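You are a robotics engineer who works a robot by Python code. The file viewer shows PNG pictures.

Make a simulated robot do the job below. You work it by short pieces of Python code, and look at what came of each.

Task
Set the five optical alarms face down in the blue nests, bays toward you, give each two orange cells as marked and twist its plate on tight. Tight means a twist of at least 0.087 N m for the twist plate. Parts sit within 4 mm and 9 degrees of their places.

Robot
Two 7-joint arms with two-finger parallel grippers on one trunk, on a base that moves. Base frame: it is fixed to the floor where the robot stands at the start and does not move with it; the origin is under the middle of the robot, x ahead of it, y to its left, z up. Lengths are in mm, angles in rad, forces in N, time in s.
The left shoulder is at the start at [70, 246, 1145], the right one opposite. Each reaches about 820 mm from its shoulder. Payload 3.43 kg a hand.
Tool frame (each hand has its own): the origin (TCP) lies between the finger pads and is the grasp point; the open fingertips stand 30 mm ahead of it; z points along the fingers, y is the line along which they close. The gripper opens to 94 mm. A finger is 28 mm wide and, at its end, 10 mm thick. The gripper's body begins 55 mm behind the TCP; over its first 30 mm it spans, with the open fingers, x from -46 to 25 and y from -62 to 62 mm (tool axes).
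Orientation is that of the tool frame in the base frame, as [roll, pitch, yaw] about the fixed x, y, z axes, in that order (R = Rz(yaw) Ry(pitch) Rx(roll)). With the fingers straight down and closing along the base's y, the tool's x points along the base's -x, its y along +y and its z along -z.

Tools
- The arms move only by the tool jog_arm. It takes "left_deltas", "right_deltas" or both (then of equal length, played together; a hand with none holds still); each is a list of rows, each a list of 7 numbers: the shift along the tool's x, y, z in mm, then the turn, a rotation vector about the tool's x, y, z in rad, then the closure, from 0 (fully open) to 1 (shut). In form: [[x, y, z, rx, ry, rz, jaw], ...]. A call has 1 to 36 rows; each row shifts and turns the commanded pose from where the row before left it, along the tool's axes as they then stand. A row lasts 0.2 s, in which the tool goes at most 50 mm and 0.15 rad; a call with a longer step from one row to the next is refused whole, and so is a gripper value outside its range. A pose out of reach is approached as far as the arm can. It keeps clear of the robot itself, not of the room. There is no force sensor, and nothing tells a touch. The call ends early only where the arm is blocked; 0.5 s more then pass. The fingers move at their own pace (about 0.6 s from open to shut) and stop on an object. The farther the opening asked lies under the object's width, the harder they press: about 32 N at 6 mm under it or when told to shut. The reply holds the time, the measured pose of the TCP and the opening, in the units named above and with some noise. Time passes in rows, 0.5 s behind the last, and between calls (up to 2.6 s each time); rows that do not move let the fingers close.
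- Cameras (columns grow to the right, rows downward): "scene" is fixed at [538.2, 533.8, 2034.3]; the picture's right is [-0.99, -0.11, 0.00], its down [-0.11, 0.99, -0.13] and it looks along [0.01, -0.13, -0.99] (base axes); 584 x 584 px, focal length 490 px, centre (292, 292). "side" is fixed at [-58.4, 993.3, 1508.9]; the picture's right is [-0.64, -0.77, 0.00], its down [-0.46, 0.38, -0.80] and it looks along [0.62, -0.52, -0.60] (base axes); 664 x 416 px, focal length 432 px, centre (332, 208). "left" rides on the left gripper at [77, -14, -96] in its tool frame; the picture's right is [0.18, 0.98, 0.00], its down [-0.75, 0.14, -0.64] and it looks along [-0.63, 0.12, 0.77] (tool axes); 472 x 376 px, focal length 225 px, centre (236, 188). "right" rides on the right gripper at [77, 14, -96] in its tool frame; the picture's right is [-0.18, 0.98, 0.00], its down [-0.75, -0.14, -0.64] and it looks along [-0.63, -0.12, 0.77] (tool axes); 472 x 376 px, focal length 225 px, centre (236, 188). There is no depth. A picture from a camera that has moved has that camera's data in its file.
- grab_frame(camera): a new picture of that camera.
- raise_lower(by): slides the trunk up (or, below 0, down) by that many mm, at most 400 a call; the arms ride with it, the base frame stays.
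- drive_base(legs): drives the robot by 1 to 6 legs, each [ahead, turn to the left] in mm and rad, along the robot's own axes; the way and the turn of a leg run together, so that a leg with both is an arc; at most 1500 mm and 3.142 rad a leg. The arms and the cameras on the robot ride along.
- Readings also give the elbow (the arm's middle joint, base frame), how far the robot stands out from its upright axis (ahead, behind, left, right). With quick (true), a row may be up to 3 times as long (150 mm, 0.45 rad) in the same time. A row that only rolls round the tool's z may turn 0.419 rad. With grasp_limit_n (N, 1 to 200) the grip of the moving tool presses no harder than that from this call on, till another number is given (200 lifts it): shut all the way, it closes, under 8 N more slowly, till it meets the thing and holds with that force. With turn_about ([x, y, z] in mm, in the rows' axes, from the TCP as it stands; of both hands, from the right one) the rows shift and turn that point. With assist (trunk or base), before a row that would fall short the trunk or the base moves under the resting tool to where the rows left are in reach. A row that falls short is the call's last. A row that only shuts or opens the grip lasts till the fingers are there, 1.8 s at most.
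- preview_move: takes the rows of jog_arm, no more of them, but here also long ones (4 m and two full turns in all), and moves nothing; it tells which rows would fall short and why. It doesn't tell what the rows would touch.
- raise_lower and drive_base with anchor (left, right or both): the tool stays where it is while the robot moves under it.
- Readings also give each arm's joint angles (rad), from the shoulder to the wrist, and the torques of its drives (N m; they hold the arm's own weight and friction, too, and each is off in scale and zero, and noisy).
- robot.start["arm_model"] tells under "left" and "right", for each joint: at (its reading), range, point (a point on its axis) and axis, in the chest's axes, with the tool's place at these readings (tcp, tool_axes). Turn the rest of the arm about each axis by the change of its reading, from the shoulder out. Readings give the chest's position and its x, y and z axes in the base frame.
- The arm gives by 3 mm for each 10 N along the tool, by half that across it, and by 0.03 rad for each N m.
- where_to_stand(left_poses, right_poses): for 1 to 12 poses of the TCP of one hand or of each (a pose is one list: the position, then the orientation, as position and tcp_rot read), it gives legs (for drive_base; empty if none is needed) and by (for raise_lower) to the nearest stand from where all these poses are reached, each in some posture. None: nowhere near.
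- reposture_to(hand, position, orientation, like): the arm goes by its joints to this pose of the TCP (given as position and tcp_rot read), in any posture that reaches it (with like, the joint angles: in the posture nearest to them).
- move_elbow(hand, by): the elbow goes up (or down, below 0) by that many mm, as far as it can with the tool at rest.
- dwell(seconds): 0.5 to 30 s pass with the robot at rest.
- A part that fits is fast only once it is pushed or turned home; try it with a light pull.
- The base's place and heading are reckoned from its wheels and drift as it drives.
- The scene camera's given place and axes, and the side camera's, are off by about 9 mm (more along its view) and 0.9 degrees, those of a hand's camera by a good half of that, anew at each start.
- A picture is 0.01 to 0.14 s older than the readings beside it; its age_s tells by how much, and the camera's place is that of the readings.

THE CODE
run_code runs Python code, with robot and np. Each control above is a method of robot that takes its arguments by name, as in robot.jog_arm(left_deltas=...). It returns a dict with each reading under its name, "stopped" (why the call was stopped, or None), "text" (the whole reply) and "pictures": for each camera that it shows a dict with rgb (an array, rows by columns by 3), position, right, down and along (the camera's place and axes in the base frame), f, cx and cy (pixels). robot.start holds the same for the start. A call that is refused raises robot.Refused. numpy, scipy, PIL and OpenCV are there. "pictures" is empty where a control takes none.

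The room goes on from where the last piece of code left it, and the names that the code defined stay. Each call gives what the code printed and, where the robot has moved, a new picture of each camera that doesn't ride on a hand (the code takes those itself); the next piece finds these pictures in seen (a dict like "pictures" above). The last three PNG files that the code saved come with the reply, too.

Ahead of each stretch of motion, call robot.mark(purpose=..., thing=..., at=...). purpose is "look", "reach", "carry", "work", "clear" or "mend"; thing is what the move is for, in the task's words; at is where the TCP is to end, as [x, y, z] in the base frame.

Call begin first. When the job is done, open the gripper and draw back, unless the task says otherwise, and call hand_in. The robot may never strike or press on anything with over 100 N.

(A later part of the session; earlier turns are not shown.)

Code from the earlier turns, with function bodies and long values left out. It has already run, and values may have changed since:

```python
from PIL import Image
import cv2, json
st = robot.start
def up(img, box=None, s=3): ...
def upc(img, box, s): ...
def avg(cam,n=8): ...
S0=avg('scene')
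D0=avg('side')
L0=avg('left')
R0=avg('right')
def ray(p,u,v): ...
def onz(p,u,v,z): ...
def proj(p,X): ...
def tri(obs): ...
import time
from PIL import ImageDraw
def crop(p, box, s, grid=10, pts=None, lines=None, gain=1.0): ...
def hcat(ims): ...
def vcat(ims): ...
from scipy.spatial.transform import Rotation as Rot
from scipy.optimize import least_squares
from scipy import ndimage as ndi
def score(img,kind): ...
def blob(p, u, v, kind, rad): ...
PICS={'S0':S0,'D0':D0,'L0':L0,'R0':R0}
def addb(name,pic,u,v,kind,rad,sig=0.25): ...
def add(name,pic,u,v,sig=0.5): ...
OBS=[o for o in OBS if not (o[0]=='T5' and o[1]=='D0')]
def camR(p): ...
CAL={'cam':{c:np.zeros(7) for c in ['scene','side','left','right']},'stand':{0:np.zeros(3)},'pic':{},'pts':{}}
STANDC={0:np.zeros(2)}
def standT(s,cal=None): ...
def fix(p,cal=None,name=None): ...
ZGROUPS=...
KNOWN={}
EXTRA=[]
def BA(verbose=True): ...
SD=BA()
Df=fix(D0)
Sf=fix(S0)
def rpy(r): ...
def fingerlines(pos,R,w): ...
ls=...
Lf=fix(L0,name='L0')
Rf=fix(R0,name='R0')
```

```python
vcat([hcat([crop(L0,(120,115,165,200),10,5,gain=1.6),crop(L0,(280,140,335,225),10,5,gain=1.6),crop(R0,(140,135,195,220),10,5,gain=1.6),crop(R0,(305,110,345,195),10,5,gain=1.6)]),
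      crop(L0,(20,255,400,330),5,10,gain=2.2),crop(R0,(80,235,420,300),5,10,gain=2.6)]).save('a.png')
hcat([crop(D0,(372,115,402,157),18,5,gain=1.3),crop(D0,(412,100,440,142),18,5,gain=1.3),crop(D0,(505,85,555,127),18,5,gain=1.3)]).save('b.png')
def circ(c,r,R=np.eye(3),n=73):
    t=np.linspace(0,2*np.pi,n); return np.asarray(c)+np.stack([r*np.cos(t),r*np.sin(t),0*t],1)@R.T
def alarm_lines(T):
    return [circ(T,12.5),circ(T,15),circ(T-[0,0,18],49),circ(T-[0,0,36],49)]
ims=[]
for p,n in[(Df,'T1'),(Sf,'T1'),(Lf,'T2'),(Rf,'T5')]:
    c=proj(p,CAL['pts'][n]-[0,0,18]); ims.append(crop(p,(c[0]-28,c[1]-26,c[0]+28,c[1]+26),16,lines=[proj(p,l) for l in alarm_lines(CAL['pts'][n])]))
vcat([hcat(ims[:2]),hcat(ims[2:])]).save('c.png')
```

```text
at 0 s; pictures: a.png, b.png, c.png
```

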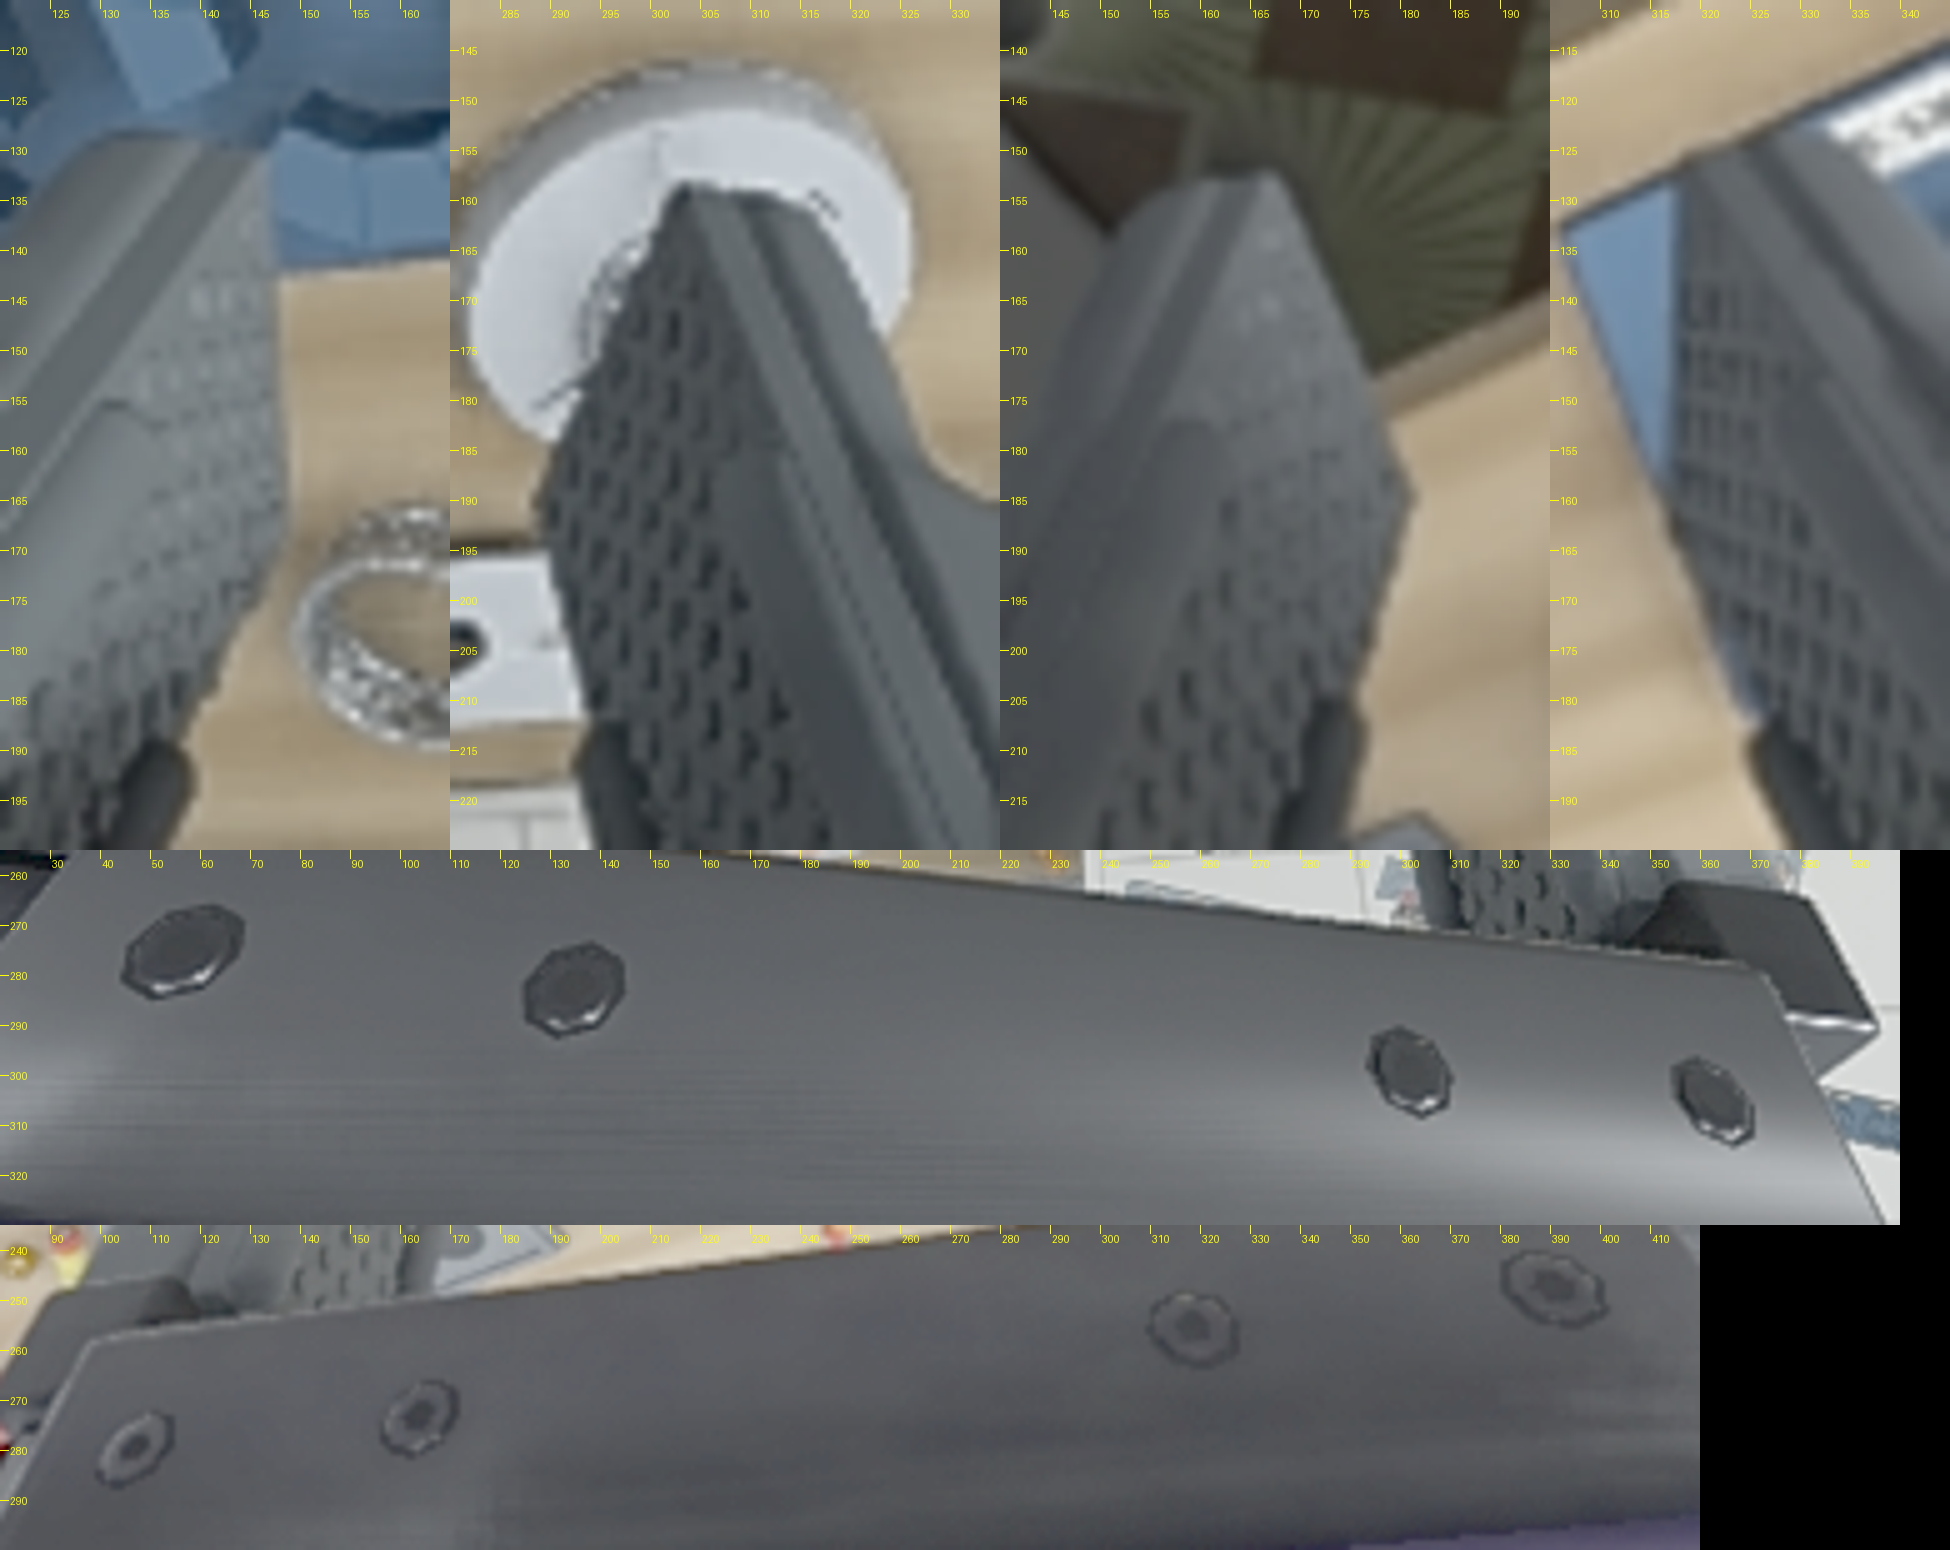

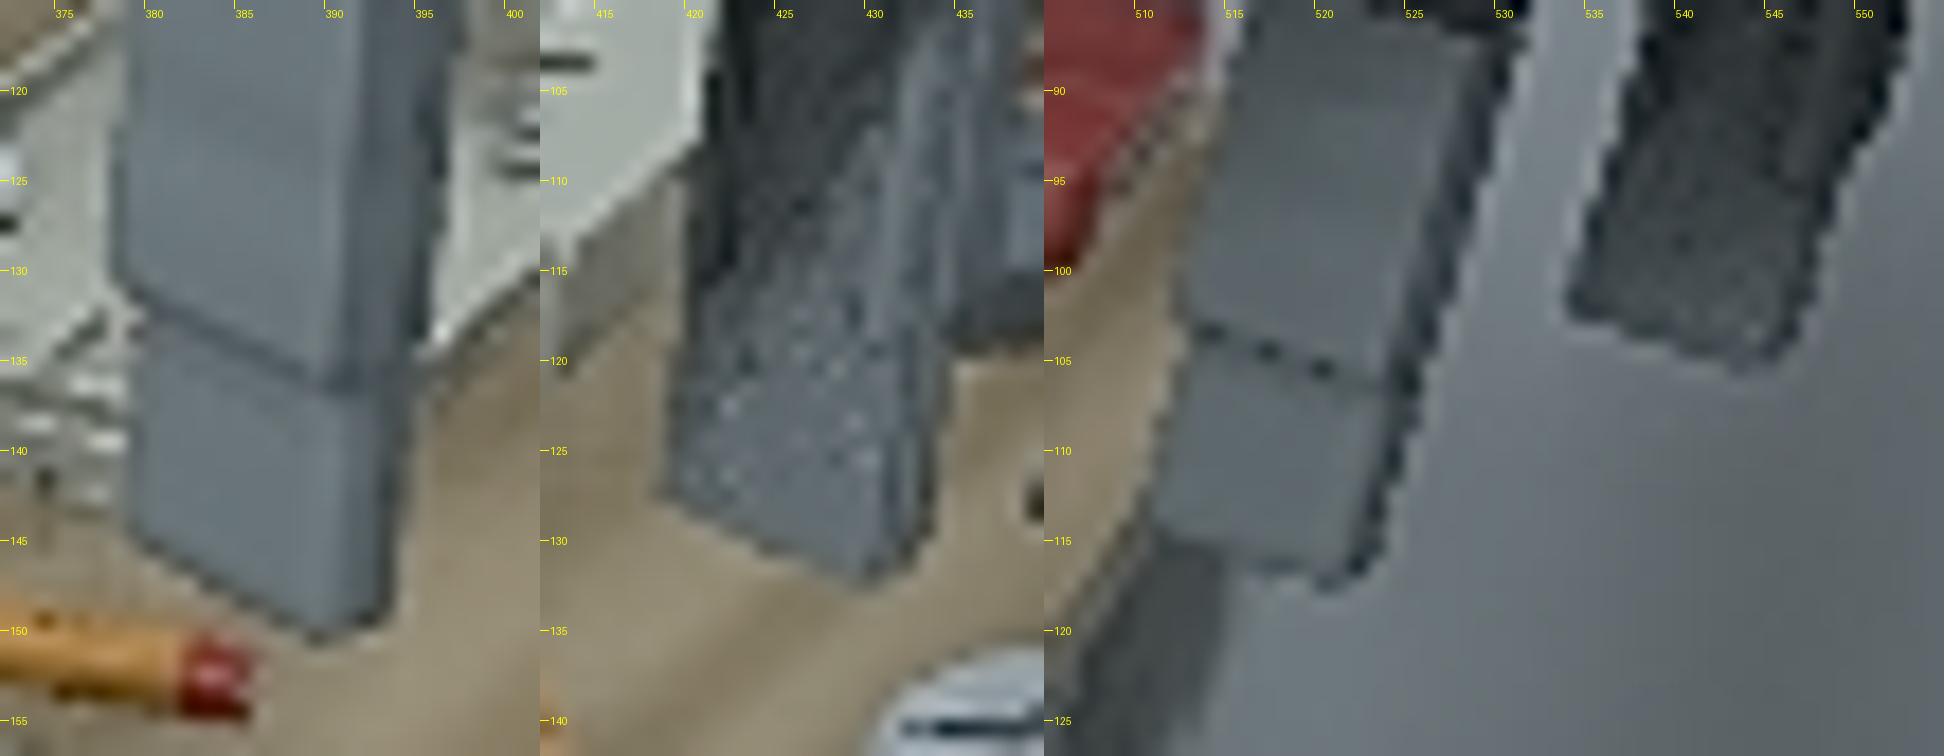

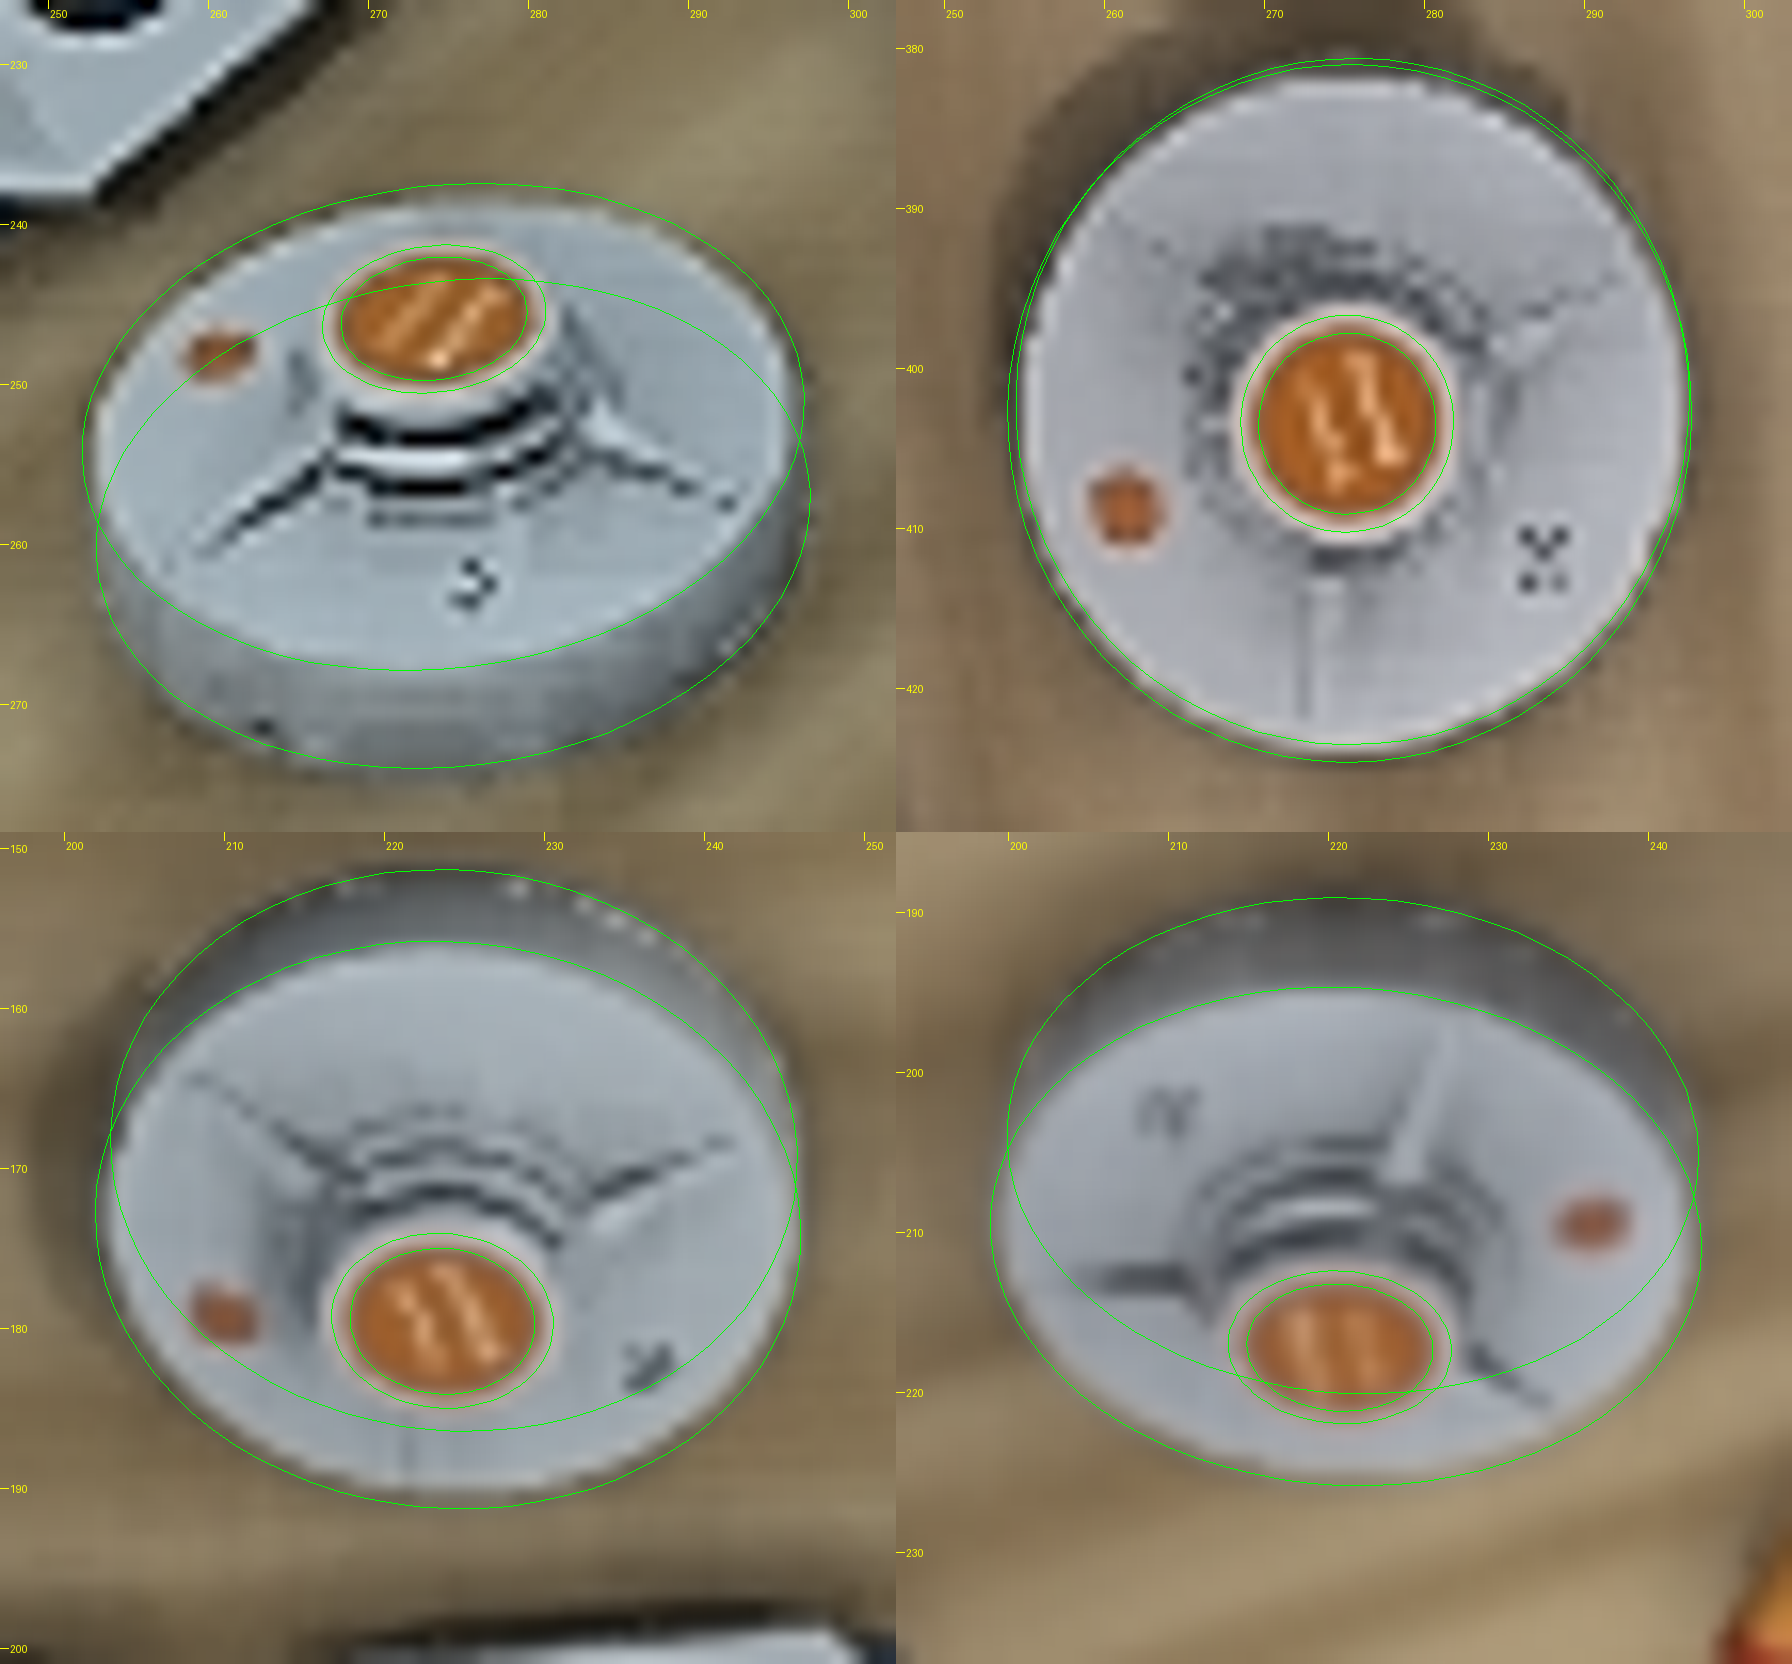

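```python
r=robot.grab_frame(camera='left'); print(r.keys())
MOUNT={}
for h in('left','right'):
    p=st['pictures'][h]; Rt=rpy(st[h+'_tcp_rot']); MOUNT[h]=(Rt.T@(p['position']-np.array(st[h+'_position'])),Rt.T@camR(p)); print(np.round(MOUNT[h][0],2),'\n',np.round(MOUNT[h][1],4))
# spread of repeated camera poses
ps=[robot.grab_frame(camera='left')['pictures']['left'] for i in range(8)]
print(np.array([p['position'] for p in ps]), np.array([p['along'] for p in ps]).std(0))
print(L0['position'],R0['position'])
```

```text
dict_keys(['stopped', 'text', 'taken', 'pictures'])
[ 76.31 -15.69 -95.79] 
 [[ 0.1823 -0.7538 -0.6313]
 [ 0.9832  0.1401  0.1167]
 [ 0.0005 -0.6419  0.7667]]
[ 76.8   15.51 -96.02] 
 [[-0.185  -0.7537 -0.6306]
 [ 0.9827 -0.1419 -0.1187]
 [ 0.     -0.6417  0.7669]]
[[ 297.6  432.2 1279.1]
 [ 297.6  432.2 1279.1]
 [ 297.6  432.2 1279.1]
 [ 297.6  432.2 1279.1]
 [ 297.6  432.2 1279.1]
 [ 297.6  432.2 1279.1]
 [ 297.6  432.2 1279.1]
 [ 297.6  432.2 1279.1]] [0. 0. 0.]
[ 297.6  432.2 1279.1] [ 279.7   48.4 1221.2]
at 0 s; pictures: none, as the robot has not moved
```

```python
NOM={}
Rl=MOUNT['left'][1]; Rr=MOUNT['right'][1]; Mi=np.diag([1,-1,1.]); Mc=np.diag([-1,1,1.])
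Ra=(Rl+Mi@Rr@Mc)/2; U_,_,V_=np.linalg.svd(Ra); Ra=U_@V_
NOM['left']=(np.array([76.7,-14.6,-96]),Ra); NOM['right']=(np.array([76.7,14.6,-96]),Mi@Ra@Mc)
def toolcam(h,cal=None):
    cal=cal or CAL; c=cal['cam'][h]; o,R=NOM[h]; o=o+R@c[:3]; R=R@Rot.from_rotvec(c[3:6]).as_matrix()
    return dict(position=o,right=R[:,0],down=R[:,1],along=R[:,2],f=225.3*(1+c[6]),cx=236.,cy=188.)
CAL['par']={'tip':np.array([14.,47,25]),'scr':np.array([25.,42,-66]),'scr2':np.array([21.,0,0])}
def tool_res(cal):
    a,b,c=cal['par']['tip']; sx,sy,sz=cal['par']['scr']; sy2=cal['par']['scr2'][0]
    r=[]
    tips=np.array([[a,-b,c],[-a,-b,c],[a,b,c],[-a,b,c]]); scr=np.array([[sx,-sy,sz],[sx,-sy2,sz],[sx,sy2,sz],[sx,sy,sz]])
    r.append((proj(toolcam('left',cal),tips)-[[146.7,129.7],[148.7,168.5],[302.5,158.2],[288,190]])/0.7)
    r.append((proj(toolcam('right',cal),tips)-[[167.3,152.2],[181.7,184.3],[317.7,126],[317,162]])/0.8)
    r.append((proj(toolcam('left',cal),scr)-[[56.5,275.2],[134.8,282.8],[301.8,299.3],[362.6,305.2]])/0.4)
    r.append((proj(toolcam('right',cal),scr)-[[106.8,279.6],[163.8,273.3],[318.6,255.4],[390.6,247.6]])/0.4)
    q=fix(D0,cal)
    for h,ob in(('left',[[430,132.8],[418.7,127.6]]),('right',[[544.6,105.6],[533.8,102.3]])):
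        r.append((proj(q,np.array(st[h+'_position'])+tips[:2]@rpy(st[h+'_tcp_rot']).T)-ob)/0.7)
    r=[x.ravel() for x in r]+[np.array([(a-14)/1.5,(b-47)/1.5,(c-27)/5,(sx-25)/1.5]),cal['par']['scr2'][1:]]
    return np.concatenate(r)
EXTRA[:]=[tool_res]
import inspect
def BA(verbose=True):
    names=sorted({o[0] for o in OBS}); pics=sorted({o[1] for o in OBS})
    for n in names:
        if n not in CAL['pts']:
            ob=[(fix(PICS[o[1]]),o[2],o[3]) for o in OBS if o[0]==n]
            CAL['pts'][n]=tri(ob)[0] if len(ob)>1 else onz(*ob[0],870)
    slots=[('cam',c,7) for c in CAL['cam']]+[('stand',s,3) for s in CAL['stand'] if s!=0]+[('pic',k,6) for k in pics if PICS[k]['cam'] in('left','right')]+[('pts',n,3) for n in names]+[('par',n,3) for n in CAL['par']]
    for a,k,n in slots: CAL[a].setdefault(k,np.zeros(n))
    x0=np.concatenate([CAL[a][k] for a,k,n in slots])
    sc=np.concatenate([{'cam':[1,1,1,.002,.002,.002,.002],'stand':[1,1,.002],'pic':[1,1,1,.002,.002,.002],'pts':[1,1,1],'par':[1,1,1]}[a] for a,k,n in slots])
    byp={k:[o for o in OBS if o[1]==k] for k in pics}
    def unpack(x):
        cal={a:dict(CAL[a]) for a in CAL}; i=0
        for a,k,n in slots: cal[a][k]=x[i:i+n]; i+=n
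        return cal
    def res(x,parts=False):
        cal=unpack(x); r=[]; rep=[]
        for k in pics:
            q=fix(PICS[k],cal,k); ob=byp[k]
            e=proj(q,np.array([cal['pts'][o[0]] for o in ob]))-np.array([[o[2],o[3]] for o in ob])
            r.append((e/np.array([o[4] for o in ob])[:,None]).ravel())
            if parts: rep+=[(o[0],k,ee,o[4]) for o,ee in zip(ob,e)]
        for c,v in cal['cam'].items():
            r.append(v/(np.array([6,6,9,.01,.01,.01,.002]) if c in('scene','side') else np.array([3,3,4,.006,.006,.006,.002])))
        for a,k,n in slots:
            if a=='pic': r.append(cal[a][k]/np.array([.7,.7,.7,.002,.002,.002]))
            if a=='stand': r.append(cal[a][k]/np.array([15,15,.03]))
        for g in ZGROUPS:
            z=np.array([cal['pts'][n][2] for n in g if n in cal['pts']])
            if len(z)>1: r.append((z-z.mean())/0.15)
        for n,(X,s) in KNOWN.items(): r.append((cal['pts'][n]-X)/s)
        for f in EXTRA: r.append(np.ravel(f(cal)))
        if parts: return rep
        return np.concatenate(r)
    s=least_squares(res,x0,x_scale=sc,loss='soft_l1',f_scale=2.0,max_nfev=25)
    cal=unpack(s.x)
    for a in CAL: CAL[a].update(cal[a])
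    cov=np.linalg.pinv((s.jac*sc).T@(s.jac*sc)); sd=np.sqrt(np.diag(cov))*sc; SD={};i=0
    for a,k,n in slots: SD[a,k]=sd[i:i+n]; i+=n
    if verbose:
        print('cost',round(s.cost,1),'n',len(s.fun),len(s.x))
        for c,v in CAL['cam'].items(): print(c,np.round(v[:3],1),np.round(v[3:],4),'sd',np.round(SD['cam',c][:3],1),np.round(SD['cam',c][3:],4))
        for c,v in CAL['stand'].items():
            if c: print('stand',c,np.round(v,4),np.round(SD['stand',c],4))
        for c,v in CAL['par'].items(): print(c,np.round(v,2),np.round(SD['par',c],2))
        for n,k,e,sg in res(s.x,True):
            if np.abs(e).max()>2.5*sg: print('  res',n,k,np.round(e,2))
    return SD
SD=BA(); print(np.round(tool_res(CAL),1))
def tableframe():
    global TH,RT
    B=np.array([CAL['pts'][n] for n in['B1','B2','B3','B4','B5']]); Hh=np.array([CAL['pts'][n] for n in['H1','H2','H3','H4','H5']])
    d=2*(B[0]-B[4])+(B[1]-B[3])+2*(Hh[0]-Hh[4])+(Hh[1]-Hh[3]); TH=np.arctan2(-d[0],d[1]); RT=Rot.from_rotvec([0,0,TH]).as_matrix()
tableframe(); print(TH)
def uv(X): return np.asarray(X)@RT
def xy(U): return np.asarray(U,float)@RT.T
for n,v in CAL['pts'].items(): print(n,np.round(uv(v),1),np.round(SD['pts',n],1))
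Df=fix(D0); Sf=fix(S0)
for n,s,d in [('sheet top right',(237,1078),(619,270)),('sheet bot right',(564,1035),(790,588)),('sheet bot left',(666,1586),(388,890)),('sheet2 bot left',(443,432),(1063,367)),('sheet2 top left',(105,308),(954,118)),('poster tl',(68,712),(753,141)),('poster bl',(248,789),(781,396)),('poster tr',(10,313),(915,83))]:
    X,e=tri([(Sf,s[0]/3,s[1]/3),(Df,d[0]/3,d[1]/3)]); print(n,np.round(uv(X)),e)
zt=CAL['pts']['B1'][2]-4
for n,(u,v) in dict(edge1=(1215,1497),edge2=(875,0),back=(220,478),back2=(316,1062)).items(): print(n,np.round(uv(onz(Sf,u/3,v/3,zt))))
```

```text
cost 21.8 n 250 127
scene [ 3.2 -1.7 11.3] [0.0001 0.0145 0.0127 0.0006] sd [5.2 3.9 4.7] [0.0033 0.0047 0.0024 0.002 ]
side [  1.3  -0.  -10.4] [-0.0018  0.0067  0.0035 -0.0006] sd [2.1 2.6 4.4] [0.0019 0.0023 0.0023 0.0019]
left [ 8.  -3.7  0.9] [-0.0036  0.0003 -0.0106  0.0001] sd [0.3 1.5 2. ] [0.0032 0.0022 0.0016 0.0018]
right [-4.9  2.2 -3.3] [ 0.0062 -0.0028  0.0099 -0.0001] sd [0.4 1.5 2. ] [0.0035 0.0028 0.0018 0.0019]
tip [13.4  47.21 26.51] [0.25 0.58 2.45]
scr [ 24.68  38.41 -66.58] [1.08 0.95 2.34]
scr2 [21.05  0.    0.  ] [0.52 1.   1.  ]
[-0.6  1.3  0.1 -0.3 -0.1 -0.2 -0.2  0.2  0.2 -0.2  0.1 -0.3  0.4 -1.4 -0.5  0.4  0.   0.  -0.1  0.1  0.  -0.3  0.3 -0.2  0.2 -0.1 -0.2 -0.4 -0.1  0.8 -0.
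 -0.  -0.2 -0.4 -0.3 -0.1  0.3  0.4  0.7  0.2 -0.4  0.1 -0.1 -0.2  0.   0. ]
0.3066460437495686
B1 [503.2 506.3 858.9] [1.6 1.6 2.9]
B2 [503.2 390.8 858.9] [1.5 1.2 2.9]
B3 [503.2 275.7 858.9] [1.5 1.  2.9]
B4 [503.2 160.9 859. ] [1.5 1.  2.9]
B5 [503.3  45.6 858.9] [1.6 1.2 2.9]
C1 [619.1 569.8 858.9] [1.8 2.  2.9]
C2 [495.4 568.9 858.9] [1.7 1.8 2.9]
C3 [495.  -18.1 858.9] [1.6 1.3 2.9]
C4 [619.5 -18.  858.9] [2.1 1.4 2.9]
E1 [749.7 449.8 873.3] [1.9 1.8 3.1]
E2 [718.2 233.6 873.3] [1.9 1.2 3.1]
E3 [995.4 121.4 873.3] [3.2 1.6 3.1]
E4 [973.3 -94.  873.3] [3.5 1.7 3.1]
E5 [ 587.5 -209.6  873.3] [2.2 1.8 3.1]
H1 [822.1 505.8 867.3] [2.1 2.2 3.1]
H2 [822.1 390.9 867.3] [2.1 1.8 3.1]
H3 [822.1 275.9 867.3] [2.2 1.5 3.1]
H4 [822.1 160.9 867.3] [2.4 1.3 3.1]
H5 [822.   45.8 867.3] [2.5 1.3 3.1]
K1 [ 620.1 -126.3  858. ] [2.2 1.6 3.2]
K2 [ 603.6 -132.   858.3] [2.2 1.6 3.2]
T1 [715.7 442.9 891.2] [1.8 1.7 3. ]
T2 [708.7 266.9 891.2] [1.8 1.2 3. ]
T3 [969.   98.8 891.3] [3.1 1.6 3. ]
T4 [ 996.1 -119.5  891.2] [3.6 1.8 3. ]
T5 [ 575.7 -241.9  891.2] [2.2 1.9 3. ]
sheet top right [1039.  271. 1116.] [array([ 0.3, -0.4]), array([-0.4, -0.1])]
sheet bot right [891. 271. 855.] [array([-0.,  0.]), array([0.1, 0. ])]
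sheet bot left [890. 690. 860.] [array([ 0.1, -0.2]), array([-0.3, -0. ])]
sheet2 bot left [ 899. -235.  863.] [array([-0.6,  0.6]), array([ 0.6, -0.1])]
sheet2 top left [1047. -237. 1117.] [array([-0.1,  0.1]), array([ 0.1, -0. ])]
poster tl [1090.   37. 1154.] [array([-0.1,  0.1]), array([0.1, 0. ])]
poster bl [1091.   34.  889.] [array([-0.4,  0.4]), array([0.4, 0. ])]
poster tr [1091. -225. 1150.] [array([ 0.4, -0.4]), array([-0.3, -0. ])]
edge1 [471. 718. 855.]
edge2 [ 465. -553.  855.]
back [1085. -238.  855.]
back2 [1084.  251.  855.]
at 0 s; pictures: none, as the robot has not moved
```

```python
AM=st['arm_model']
def fk(h,q,full=False):
    m=AM[h]; R=np.eye(3); t=np.zeros(3); pts=[];axs=[]
    for i in range(7):
        p=np.array(m['point'][i]); a=np.array(m['axis'][i]); a=a/np.linalg.norm(a)
        pts.append(R@p+t); axs.append(R@a)
        Ri=cv2.Rodrigues(a*(q[i]-m['at'][i]))[0]
        t=t+R@(p-Ri@p); R=R@Ri
    Rt=R@np.array(m['tool_axes']).T; X=R@np.array(m['tcp'])+t
    return (X,Rt,np.array(pts),np.array(axs)) if full else (X,Rt)
def rlog(R): return Rot.from_matrix(R).as_rotvec()
def rexp(v): return Rot.from_rotvec(v).as_matrix()
def ik(h,X,R,q0,iters=60,null=0.0):
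    rg=np.array(AM[h]['range']); q=np.array(q0,float); mid=rg.mean(1); half=(rg[:,1]-rg[:,0])/2
    for it in range(iters):
        x,r,pts,axs=fk(h,q,True); e=np.r_[(X-x)/300,rlog(R@r.T)]
        if np.linalg.norm(e)<2e-4 and (null==0 or it>10): break
        J=np.vstack([np.cross(axs,x-pts).T/300,axs.T])
        w=np.ones(7)
        for rep in range(2):
            Jw=J*w; Ji=Jw.T@np.linalg.inv(Jw@Jw.T+1e-4*np.eye(6)); dq=w*(Ji@e)
            if null: dq+=w*((np.eye(7)-Ji@Jw)@(-null*((q-mid)/half)**5))*(it<iters-10)
            lim=((q>=rg[:,1]-.021)&(dq>0))|((q<=rg[:,0]+.021)&(dq<0))
            if not lim.any(): break
            w[lim]=0
        dq*=min(1,0.3/max(np.abs(dq).max(),1e-9)); q=np.clip(q+dq,rg[:,0]+.02,rg[:,1]-.02)
    x,r=fk(h,q); return q,np.linalg.norm(X-x),np.linalg.norm(rlog(R@r.T))
# cells: red end / flat end in the scene picture
ZT=855.0
cs={'r1':((200+1332/8,280+1455/8),(200+1372/8,280+1637/8)),'r2':((200+1189/8,280+1662/8),(200+1151/8,280+1478/8)),'r3':((200+1068/8,280+1518/8),(200+1104/8,280+1700/8)),
'r4':((200+652/8,280+1785/8),(200+617/8,280+1600/8)),'r5':((200+531/8,280+1638/8),(200+565/8,280+1820/8)),'l1':((200+270/8,280+1724/8),(200+381/8,280+1872/8)),
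'l2':((400/3,1013/3),(338/3,1040/3)),'l3':((80+1054/7,80+701/7),(80+920/7,80+751/7)),'l4':((80+1020/7,80+329/7),(80+1130/7,80+417/7)),'l5':((80+1568/7,80+718/7),(80+1692/7,80+651/7))}
CELLS={}
for n,(a,b) in cs.items():
    z=ZT+(11 if n[0]=='r' else 7.2); A=uv(onz(Sf,*a,z));B=uv(onz(Sf,*b,z)); d=A-B; CELLS[n]=((A+B)/2,np.arctan2(d[1],d[0]))
    print(n,np.round((A+B)/2,1),'red dir',np.round(np.degrees(CELLS[n][1]),1),'len',np.round(np.linalg.norm(d),1))
for i in range(1,6):
    d=uv(CAL['pts'][f'E{i}']-CAL['pts'][f'T{i}']); print('alarm',i,'led dir',np.round(np.degrees(np.arctan2(d[1],d[0])),1),np.round(np.hypot(*d[:2]),1))
def Rz(a): return rexp([0,0,a])
def Ry(a): return rexp([0,a,0])
def Rx(a): return rexp([a,0,0])
DOWN=np.diag([-1.,1,-1])
def test(ub,vb,hd,h,U,R,zc=1145):
    X=Rz(-hd)@(np.array(U,float)-[ub,vb,zc]); Rc=Rz(-hd)@R
    q0={'left':[2.3,0.3,-1.3,1.7,-1.3,1.6,1.0],'right':AM['right']['at']}[h] if h=='right' else AM['left']['at']
    x0,r0=fk(h,q0); q=q0
    for s in np.linspace(0,1,12)[1:]:
        q,e1,e2=ik(h,x0+(X-x0)*s,r0@rexp(rlog(r0.T@Rc)*s),q,30,0.1)
    return np.round(q,2),round(e1,1),round(e2,3)
for h,n,U,R in [('right','A4',(996,-119,910),DOWN),('right','A3',(969,99,910),DOWN),('right','A5',(576,-242,910),DOWN),('left','A1',(716,443,910),DOWN),('left','A2',(709,267,910),DOWN)]+[(h,f'N{i+1}',(565,506-115*i,910),DOWN) for h in('left','right') for i in range(5)]+[('left','P1',(822,506,885),DOWN),('left','l1',(825,690,885),DOWN)]:
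    print(h,n,*test(255,205,0.3,h,U,R))
```

```text
r1 [539.9 642.1 866. ] red dir -90.3 len 50.9
r2 [592.1 637.5 866. ] red dir 89.3 len 51.3
r3 [617.7 642.8 866. ] red dir -91.0 len 50.5
r4 [747.5 637.9 866. ] red dir 89.3 len 51.1
r5 [773.4 642.4 866. ] red dir -90.7 len 50.1
l1 [838.8 648.3 862.2] red dir -63.5 len 51.1
l2 [1037.1  232.6  862.2] red dir -168.1 len 51.8
l3 [738.9 -99.5 862.2] red dir -170.5 len 50.1
l4 [ 683.5 -221.2  862.2] red dir -51.6 len 51.3
l5 [514.8 -68.3 862.2] red dir 17.4 len 50.3
alarm 1 led dir 11.4 34.6
alarm 2 led dir -74.0 34.7
alarm 3 led dir 40.5 34.7
alarm 4 led dir 131.8 34.3
alarm 5 led dir 70.0 34.3
right A4 [ 2.49  1.17  0.39  1.09  1.37  1.43 -2.98] 216.2 0.614
right A3 [ 1.89  0.49  0.7   0.95  1.84  1.4  -2.98] 17.3 0.06
right A5 [ 0.22  2.55  1.94  2.41  1.74  0.54 -2.98] 30.5 0.096
left A1 [ 2.35 -0.09  0.36  1.64 -0.07 -0.87  0.47] 0.0 0.0
left A2 [ 2.15 -0.18  0.82  1.48 -0.45 -1.09  1.14] 0.0 0.0
left N1 [ 2.7  -0.12  0.13  2.26  0.26 -0.5  -0.13] 0.0 0.0
left N2 [ 2.57  0.06  0.57  2.24 -0.54 -0.62  0.95] 0.0 0.0
left N3 [ 2.3   0.    0.94  2.08 -0.78 -0.91  1.53] 0.0 0.0
left N4 [ 2.07 -0.22  1.17  1.79 -0.81 -1.19  1.81] 0.0 0.0
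left N5 [ 1.11 -0.38  1.69  1.39 -1.29 -2.22  2.32] 53.3 0.146
right N1 [ 1.69 -0.32  1.32  1.23  1.3   1.61 -1.81] 0.0 0.0
right N2 [ 1.8   0.05  1.27  1.79  1.32  1.47 -1.59] 0.0 0.0
right N3 [ 1.89  0.41  1.18  2.21  1.26  1.41 -1.52] 0.0 0.0
right N4 [ 1.29  0.93  1.64  2.49  0.71  1.98 -1.94] 9.4 0.02
right N5 [ 0.39  1.27  2.55  2.49  0.59  2.16 -2.53] 52.9 0.111
left P1 [ 1.97 -0.1   0.26  0.98  0.08 -1.18  0.35] 0.0 0.0
left l1 [ 1.66  0.06 -0.1   0.38  0.55 -1.52  0.05] 0.0 0.0
at 0 s; pictures: none, as the robot has not moved
```

```python
def mirror(q): return np.array(q)*[1,1,-1,1,-1,-1,-1]
SEEDS=[[2.3,0,0.3,1.7,0,-1,0.4],[2.0,0.3,-0.8,1.7,0.8,-1.4,-0.6],[1.5,0.5,1.0,1.8,-1,-1.3,1.5],[2.0,0.3,-1.5,1.8,1.4,-1.8,-1.5],[1.0,0.8,-1.5,1.8,1.,-1.8,-0.5]]
def margin(h,q):
    rg=np.array(AM[h]['range']); m=np.minimum(q-rg[:,0],rg[:,1]-q); m[3]=min(rg[3,1]-q[3],q[3]-0.25); return m.min()
def best_ik(h,X,R):
    best=None
    for s in SEEDS:
        s=np.array(s) if h=='left' else mirror(s)
        q,e1,e2=ik(h,X,R,s,45,0.15); sc=margin(h,q) if e1<1 and e2<.01 else -(e1/100+e2)
        if best is None or sc>best[0]: best=(sc,q)
    return best
def rel(stand,U,R):
    ub,vb,hd,zc=stand; return Rz(-hd)@(np.array(U,float)-[ub,vb,zc]),Rz(-hd)@R
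t0=time.time()
tasks=[('right','A4',(996,-119,910),DOWN),('right','A3',(969,99,910),DOWN),('right','A5',(576,-242,910),DOWN),('left','A1',(716,443,910),DOWN),('left','A2',(709,267,910),DOWN)]+[(h,f'N{i+1}',(565,506-115*i,910),DOWN) for h in('left','right') for i in range(5)]+[('left','P1',(822,506,885),DOWN),('left','l1',(839,648,885),DOWN),('left','r1',(540,642,885),DOWN)]
for stand in [(255,205,0.3,1145),(280,130,0.2,1145),(290,170,0.15,1145),(230,170,0.0,1145),(270,150,0.25,1100)]:
    print(stand,' '.join(f"{h[0]}{n}:{best_ik(h,*rel(stand,U,R))[0]:.2f}" for h,n,U,R in tasks))
print(time.time()-t0)
for h,n,U,R in tasks: 
    s,q=best_ik(h,*rel((280,130,0.2,1145),U,R)); print(h,n,np.round(q,2),np.round(fk(h,q,True)[2][3]))
```

```text
(255, 205, 0.3, 1145) rA4:0.36 rA3:0.66 rA5:0.16 lA1:0.87 lA2:0.45 lN1:0.25 lN2:0.27 lN3:0.43 lN4:0.26 lN5:-0.62 rN1:0.10 rN2:0.49 rN3:0.30 rN4:-0.11 rN5:-0.64 lP1:0.68 ll1:0.16 lr1:0.36
(280, 130, 0.2, 1145) rA4:0.52 rA3:0.46 rA5:-0.21 lA1:0.66 lA2:0.68 lN1:0.15 lN2:0.06 lN3:0.14 lN4:0.36 lN5:0.22 rN1:-1.11 rN2:0.10 rN3:0.47 rN4:0.21 rN5:-0.29 lP1:1.00 ll1:0.48 lr1:0.39
(290, 170, 0.15, 1145) rA4:0.48 rA3:0.53 rA5:0.02 lA1:0.55 lA2:0.64 lN1:0.03 lN2:-0.08 lN3:0.13 lN4:0.40 lN5:0.13 rN1:-1.03 rN2:0.17 rN3:0.48 rN4:0.11 rN5:-0.45 lP1:1.09 ll1:0.82 lr1:0.23
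(230, 170, 0.0, 1145) rA4:-0.89 rA3:-0.83 rA5:0.26 lA1:0.64 lA2:0.72 lN1:0.11 lN2:0.06 lN3:0.18 lN4:0.44 lN5:0.30 rN1:-2.01 rN2:0.02 rN3:0.39 rN4:0.39 rN5:0.15 lP1:1.04 ll1:0.62 lr1:0.31
(270, 150, 0.25, 1100) rA4:0.54 rA3:0.58 rA5:-0.11 lA1:0.74 lA2:0.72 lN1:0.19 lN2:0.13 lN3:0.23 lN4:0.47 lN5:0.14 rN1:-0.96 rN2:0.25 rN3:0.50 rN4:0.12 rN5:-0.48 lP1:0.91 ll1:0.37 lr1:0.38
9.240178346633911
right A4 [ 1.9   0.14 -0.28  0.77  0.62 -1.35  0.26] [ 349. -293.   66.]
right A3 [ 1.81  0.08  0.59  0.71 -0.22 -1.46  0.94] [ 357. -254.   45.]
right A5 [ 0.23  2.55  2.18  2.49 -0.9  -0.7   0.41] [  36. -429.  224.]
left A1 [ 1.89  0.88  1.06  1.86 -1.   -1.51  1.14] [268. 454.  51.]
left A2 [ 1.86  0.44  1.14  1.83 -0.97 -1.44  1.51] [335. 345.  67.]
left N1 [ 2.08  1.54  0.9   2.36 -1.14 -1.74  1.16] [107. 535.  -0.]
left N2 [ 2.05  1.12  0.92  2.45 -1.16 -1.52  1.52] [209. 496.  52.]
left N3 [ 2.    0.62  1.05  2.38 -1.12 -1.36  1.84] [304. 394.  90.]
left N4 [ 1.95  0.19  1.19  2.15 -1.04 -1.32  2.03] [343. 273.  96.]
left N5 [ 1.87 -0.18  1.29  1.81 -0.95 -1.41  2.11] [340. 166.  74.]
right N1 [ 1.34 -0.38  1.65  1.08  0.75  1.84 -1.81] [ 321. -111.  -56.]
right N2 [ 1.6  -0.3   1.42  1.39  1.1   1.71 -1.78] [ 338. -133.    2.]
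right N3 [ 1.67  0.07  1.37  1.9   1.12  1.62 -1.61] [ 360. -238.   24.]
right N4 [ 1.73  0.45  1.31  2.3   1.07  1.59 -1.58] [ 341. -348.   35.]
right N5 [ 0.63  0.75  2.2   2.49 -0.06  2.73 -2.68] [ 218. -426. -174.]
left P1 [ 1.7   0.66  1.15  1.25 -0.91 -1.52  0.79] [315. 402.  20.]
left l1 [ 1.6   0.62  1.19  0.73 -0.8  -1.61  0.35] [322. 392.  -4.]
left r1 [ 2.03  1.83  0.96  2.12 -1.19 -1.8   0.7 ] [ 33. 532. -37.]
at 0 s; pictures: none, as the robot has not moved
```

```python
STATE={'last':st,'stand':0}
LOG=[]
def meas(h,r=None):
    r=r or STATE['last']; return np.array(r[h+'_position'],float),rpy(r[h+'_tcp_rot'])
CMD={h:list(meas(h))+[0.0] for h in('left','right')}     # reported frame
def w2r(X,R=None):     # bench frame -> reported base frame
    Rs,ts=standT(STATE['stand']); X=Rs.T@(xy(X)-ts)
    return X if R is None else (X,Rs.T@RT@R)
def r2w(X,R=None):
    Rs,ts=standT(STATE['stand']); U=uv(Rs@np.asarray(X)+ts)
    return U if R is None else (U,RT.T@Rs@R)
def cur(h): return r2w(CMD[h][0],CMD[h][1])
def act(h): return r2w(*meas(h))
def show(r=None):
    r=r or STATE['last']
    for h in('left','right'):
        X,R=meas(h,r); U,Rw=r2w(X,R)
        print(h,'bench',np.round(U,1),'err',np.round(RT.T@(X-CMD[h][0]),1),np.round(RT.T@rlog(R@CMD[h][1].T),3),'w',r[h+'_grip_width'],'q',np.round(r[h+'_joint angles'],2),'elb',np.round(r2w(r[h+'_elbow'])))
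    print('t',r['time_s'],'stopped',r['stopped'],'chest',r['chest position'])
def snap(name,cam):
    p=dict(robot.grab_frame(camera=cam)['pictures'][cam]); p['cam']=cam; p['stand']=STATE['stand']; p['read']={k:v for k,v in STATE['last'].items() if k not in('pictures','arm_model')}
    ims=[p['rgb'].astype(float)]+[robot.grab_frame(camera=cam)['pictures'][cam]['rgb'].astype(float) for i in range(3)]
    p['noise']=np.std(ims,0).mean()
    p['rgb']=np.clip(np.mean(ims,0)+.5,0,255).astype(np.uint8)
    if cam in CMD: p['cmd']=(CMD[cam][0].copy(),CMD[cam][1].copy())
    PICS[name]=p; return p
def B(name):   # calibrated camera in the bench frame
    q=fix(PICS[name],None,name)
    for k in('position','right','down','along'): q[k]=uv(q[k])
    return q
def after_drive(r):
    STATE['last']=r; s=max(CAL['stand'])+1; prev=STATE['stand']; STATE['stand']=s
    STANDC[s]=np.array(r['chest position'][:2]); Rs,ts=standT(prev); c=np.r_[STANDC[s],0]
    CAL['stand'][s]=np.r_[(Rs@c+ts-c)[:2],CAL['stand'][prev][2]]
    for h in CMD: CMD[h][0],CMD[h][1]=meas(h)
stand=(215,200,0.0,1145)
print(' '.join(f"{h[0]}{n}:{best_ik(h,*rel(stand,U,R))[0]:.2f}" for h,n,U,R in tasks))
stand2=(215,200,0.58,1145)
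print(' '.join(f"{h[0]}{n}:{best_ik(h,*rel(stand2,U,R))[0]:.2f}" for h,n,U,R in tasks))
G=xy([220,200,0]); a=np.arctan2(G[1],G[0]); d=np.hypot(*G[:2]); print(G,a,d)
endL=G+Rz(TH)@np.array(st['left_position'])
robot.mark(purpose='reach',thing='optical alarms',at=[float(x) for x in endL])
r=robot.drive_base(legs=[[0,float(a)],[float(d),0],[0,float(TH-a)]])
print(r['text']); after_drive(r); show()
snap('L1','left');snap('R1','right');snap('S1','scene');snap('D1','side')
print([PICS[k]['noise'] for k in('L1','R1','S1','D1')])
hcat([crop(PICS['L1'],(0,0,472,376),2,20),crop(PICS['R1'],(0,0,472,376),2,20)]).save('a.png')
```

```text
rA4:-1.10 rA3:-0.93 rA5:0.37 lA1:0.70 lA2:0.83 lN1:0.13 lN2:0.13 lN3:0.29 lN4:0.57 lN5:0.21 rN1:-0.96 rN2:0.12 rN3:0.48 rN4:0.36 rN5:0.16 lP1:0.98 ll1:0.59 lr1:0.28
rA4:0.43 rA3:0.83 rA5:0.26 lA1:0.32 lA2:-0.47 lN1:0.70 lN2:0.63 lN3:0.32 lN4:-0.09 lN5:-2.33 rN1:0.51 rN2:0.53 rN3:0.14 rN4:-0.44 rN5:-0.83 lP1:-0.88 ll1:-1.27 lr1:0.79
[149.36473197 257.08009811   0.        ] 1.0444611038700335 297.32137494637016
time_s: 6.8
left_position: [416.0, 780.1, 1182.0]
left_tcp_rot: [-3.141, 0.001, -2.89]
left_grip_width: 94.0
left_joint angles: [2.962, -0.199, -0.778, 1.827, 0.747, -1.588, -0.358]
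left_joint torques: [8.55, -4.98, -2.24, -7.14, -0.01, -0.07, 0.0]
left_elbow: [253.1, 490.4, 1426.1]
right_position: [503.7, 373.9, 1124.2]
right_tcp_rot: [3.14, -0.002, -2.891]
right_grip_width: 94.1
right_joint angles: [2.142, 0.284, 1.538, 1.801, 1.518, 1.913, -2.25]
right_joint torques: [12.67, 3.11, 6.25, -4.56, 0.01, 0.01, 0.02]
right_elbow: [543.6, 37.0, 1295.6]
trunk travel left (down, up): [-725.0, 115.0]
robot x, y, heading: [165.4, 255.4, 0.25]
stands out: [426.0, 272.0, 511.0, 350.0]
chest position: [166.4, 252.4, 1145.2]
chest axes: [[0.9686, 0.2487, -0.0001], [-0.2487, 0.9686, -0.0007], [-0.0001, 0.0007, 1.0]]
left bench [ 632.1  618.1 1182. ] err [0. 0. 0.] [0. 0. 0.] w 94.0 q [ 2.96 -0.2  -0.78  1.83  0.75 -1.59 -0.36] elb [ 389.  391. 1426.]
right bench [ 593.1  204.4 1124.2] err [0. 0. 0.] [0. 0. 0.] w 94.1 q [ 2.14  0.28  1.54  1.8   1.52  1.91 -2.25] elb [ 529. -129. 1296.]
t 6.8 stopped None chest [166.4, 252.4, 1145.2]
[np.float64(2.464296038776318), np.float64(3.403805971772008), np.float64(0.6159237496200397), np.float64(0.6255713416836415)]
at 7 s; pictures: scene, side, a.png
```

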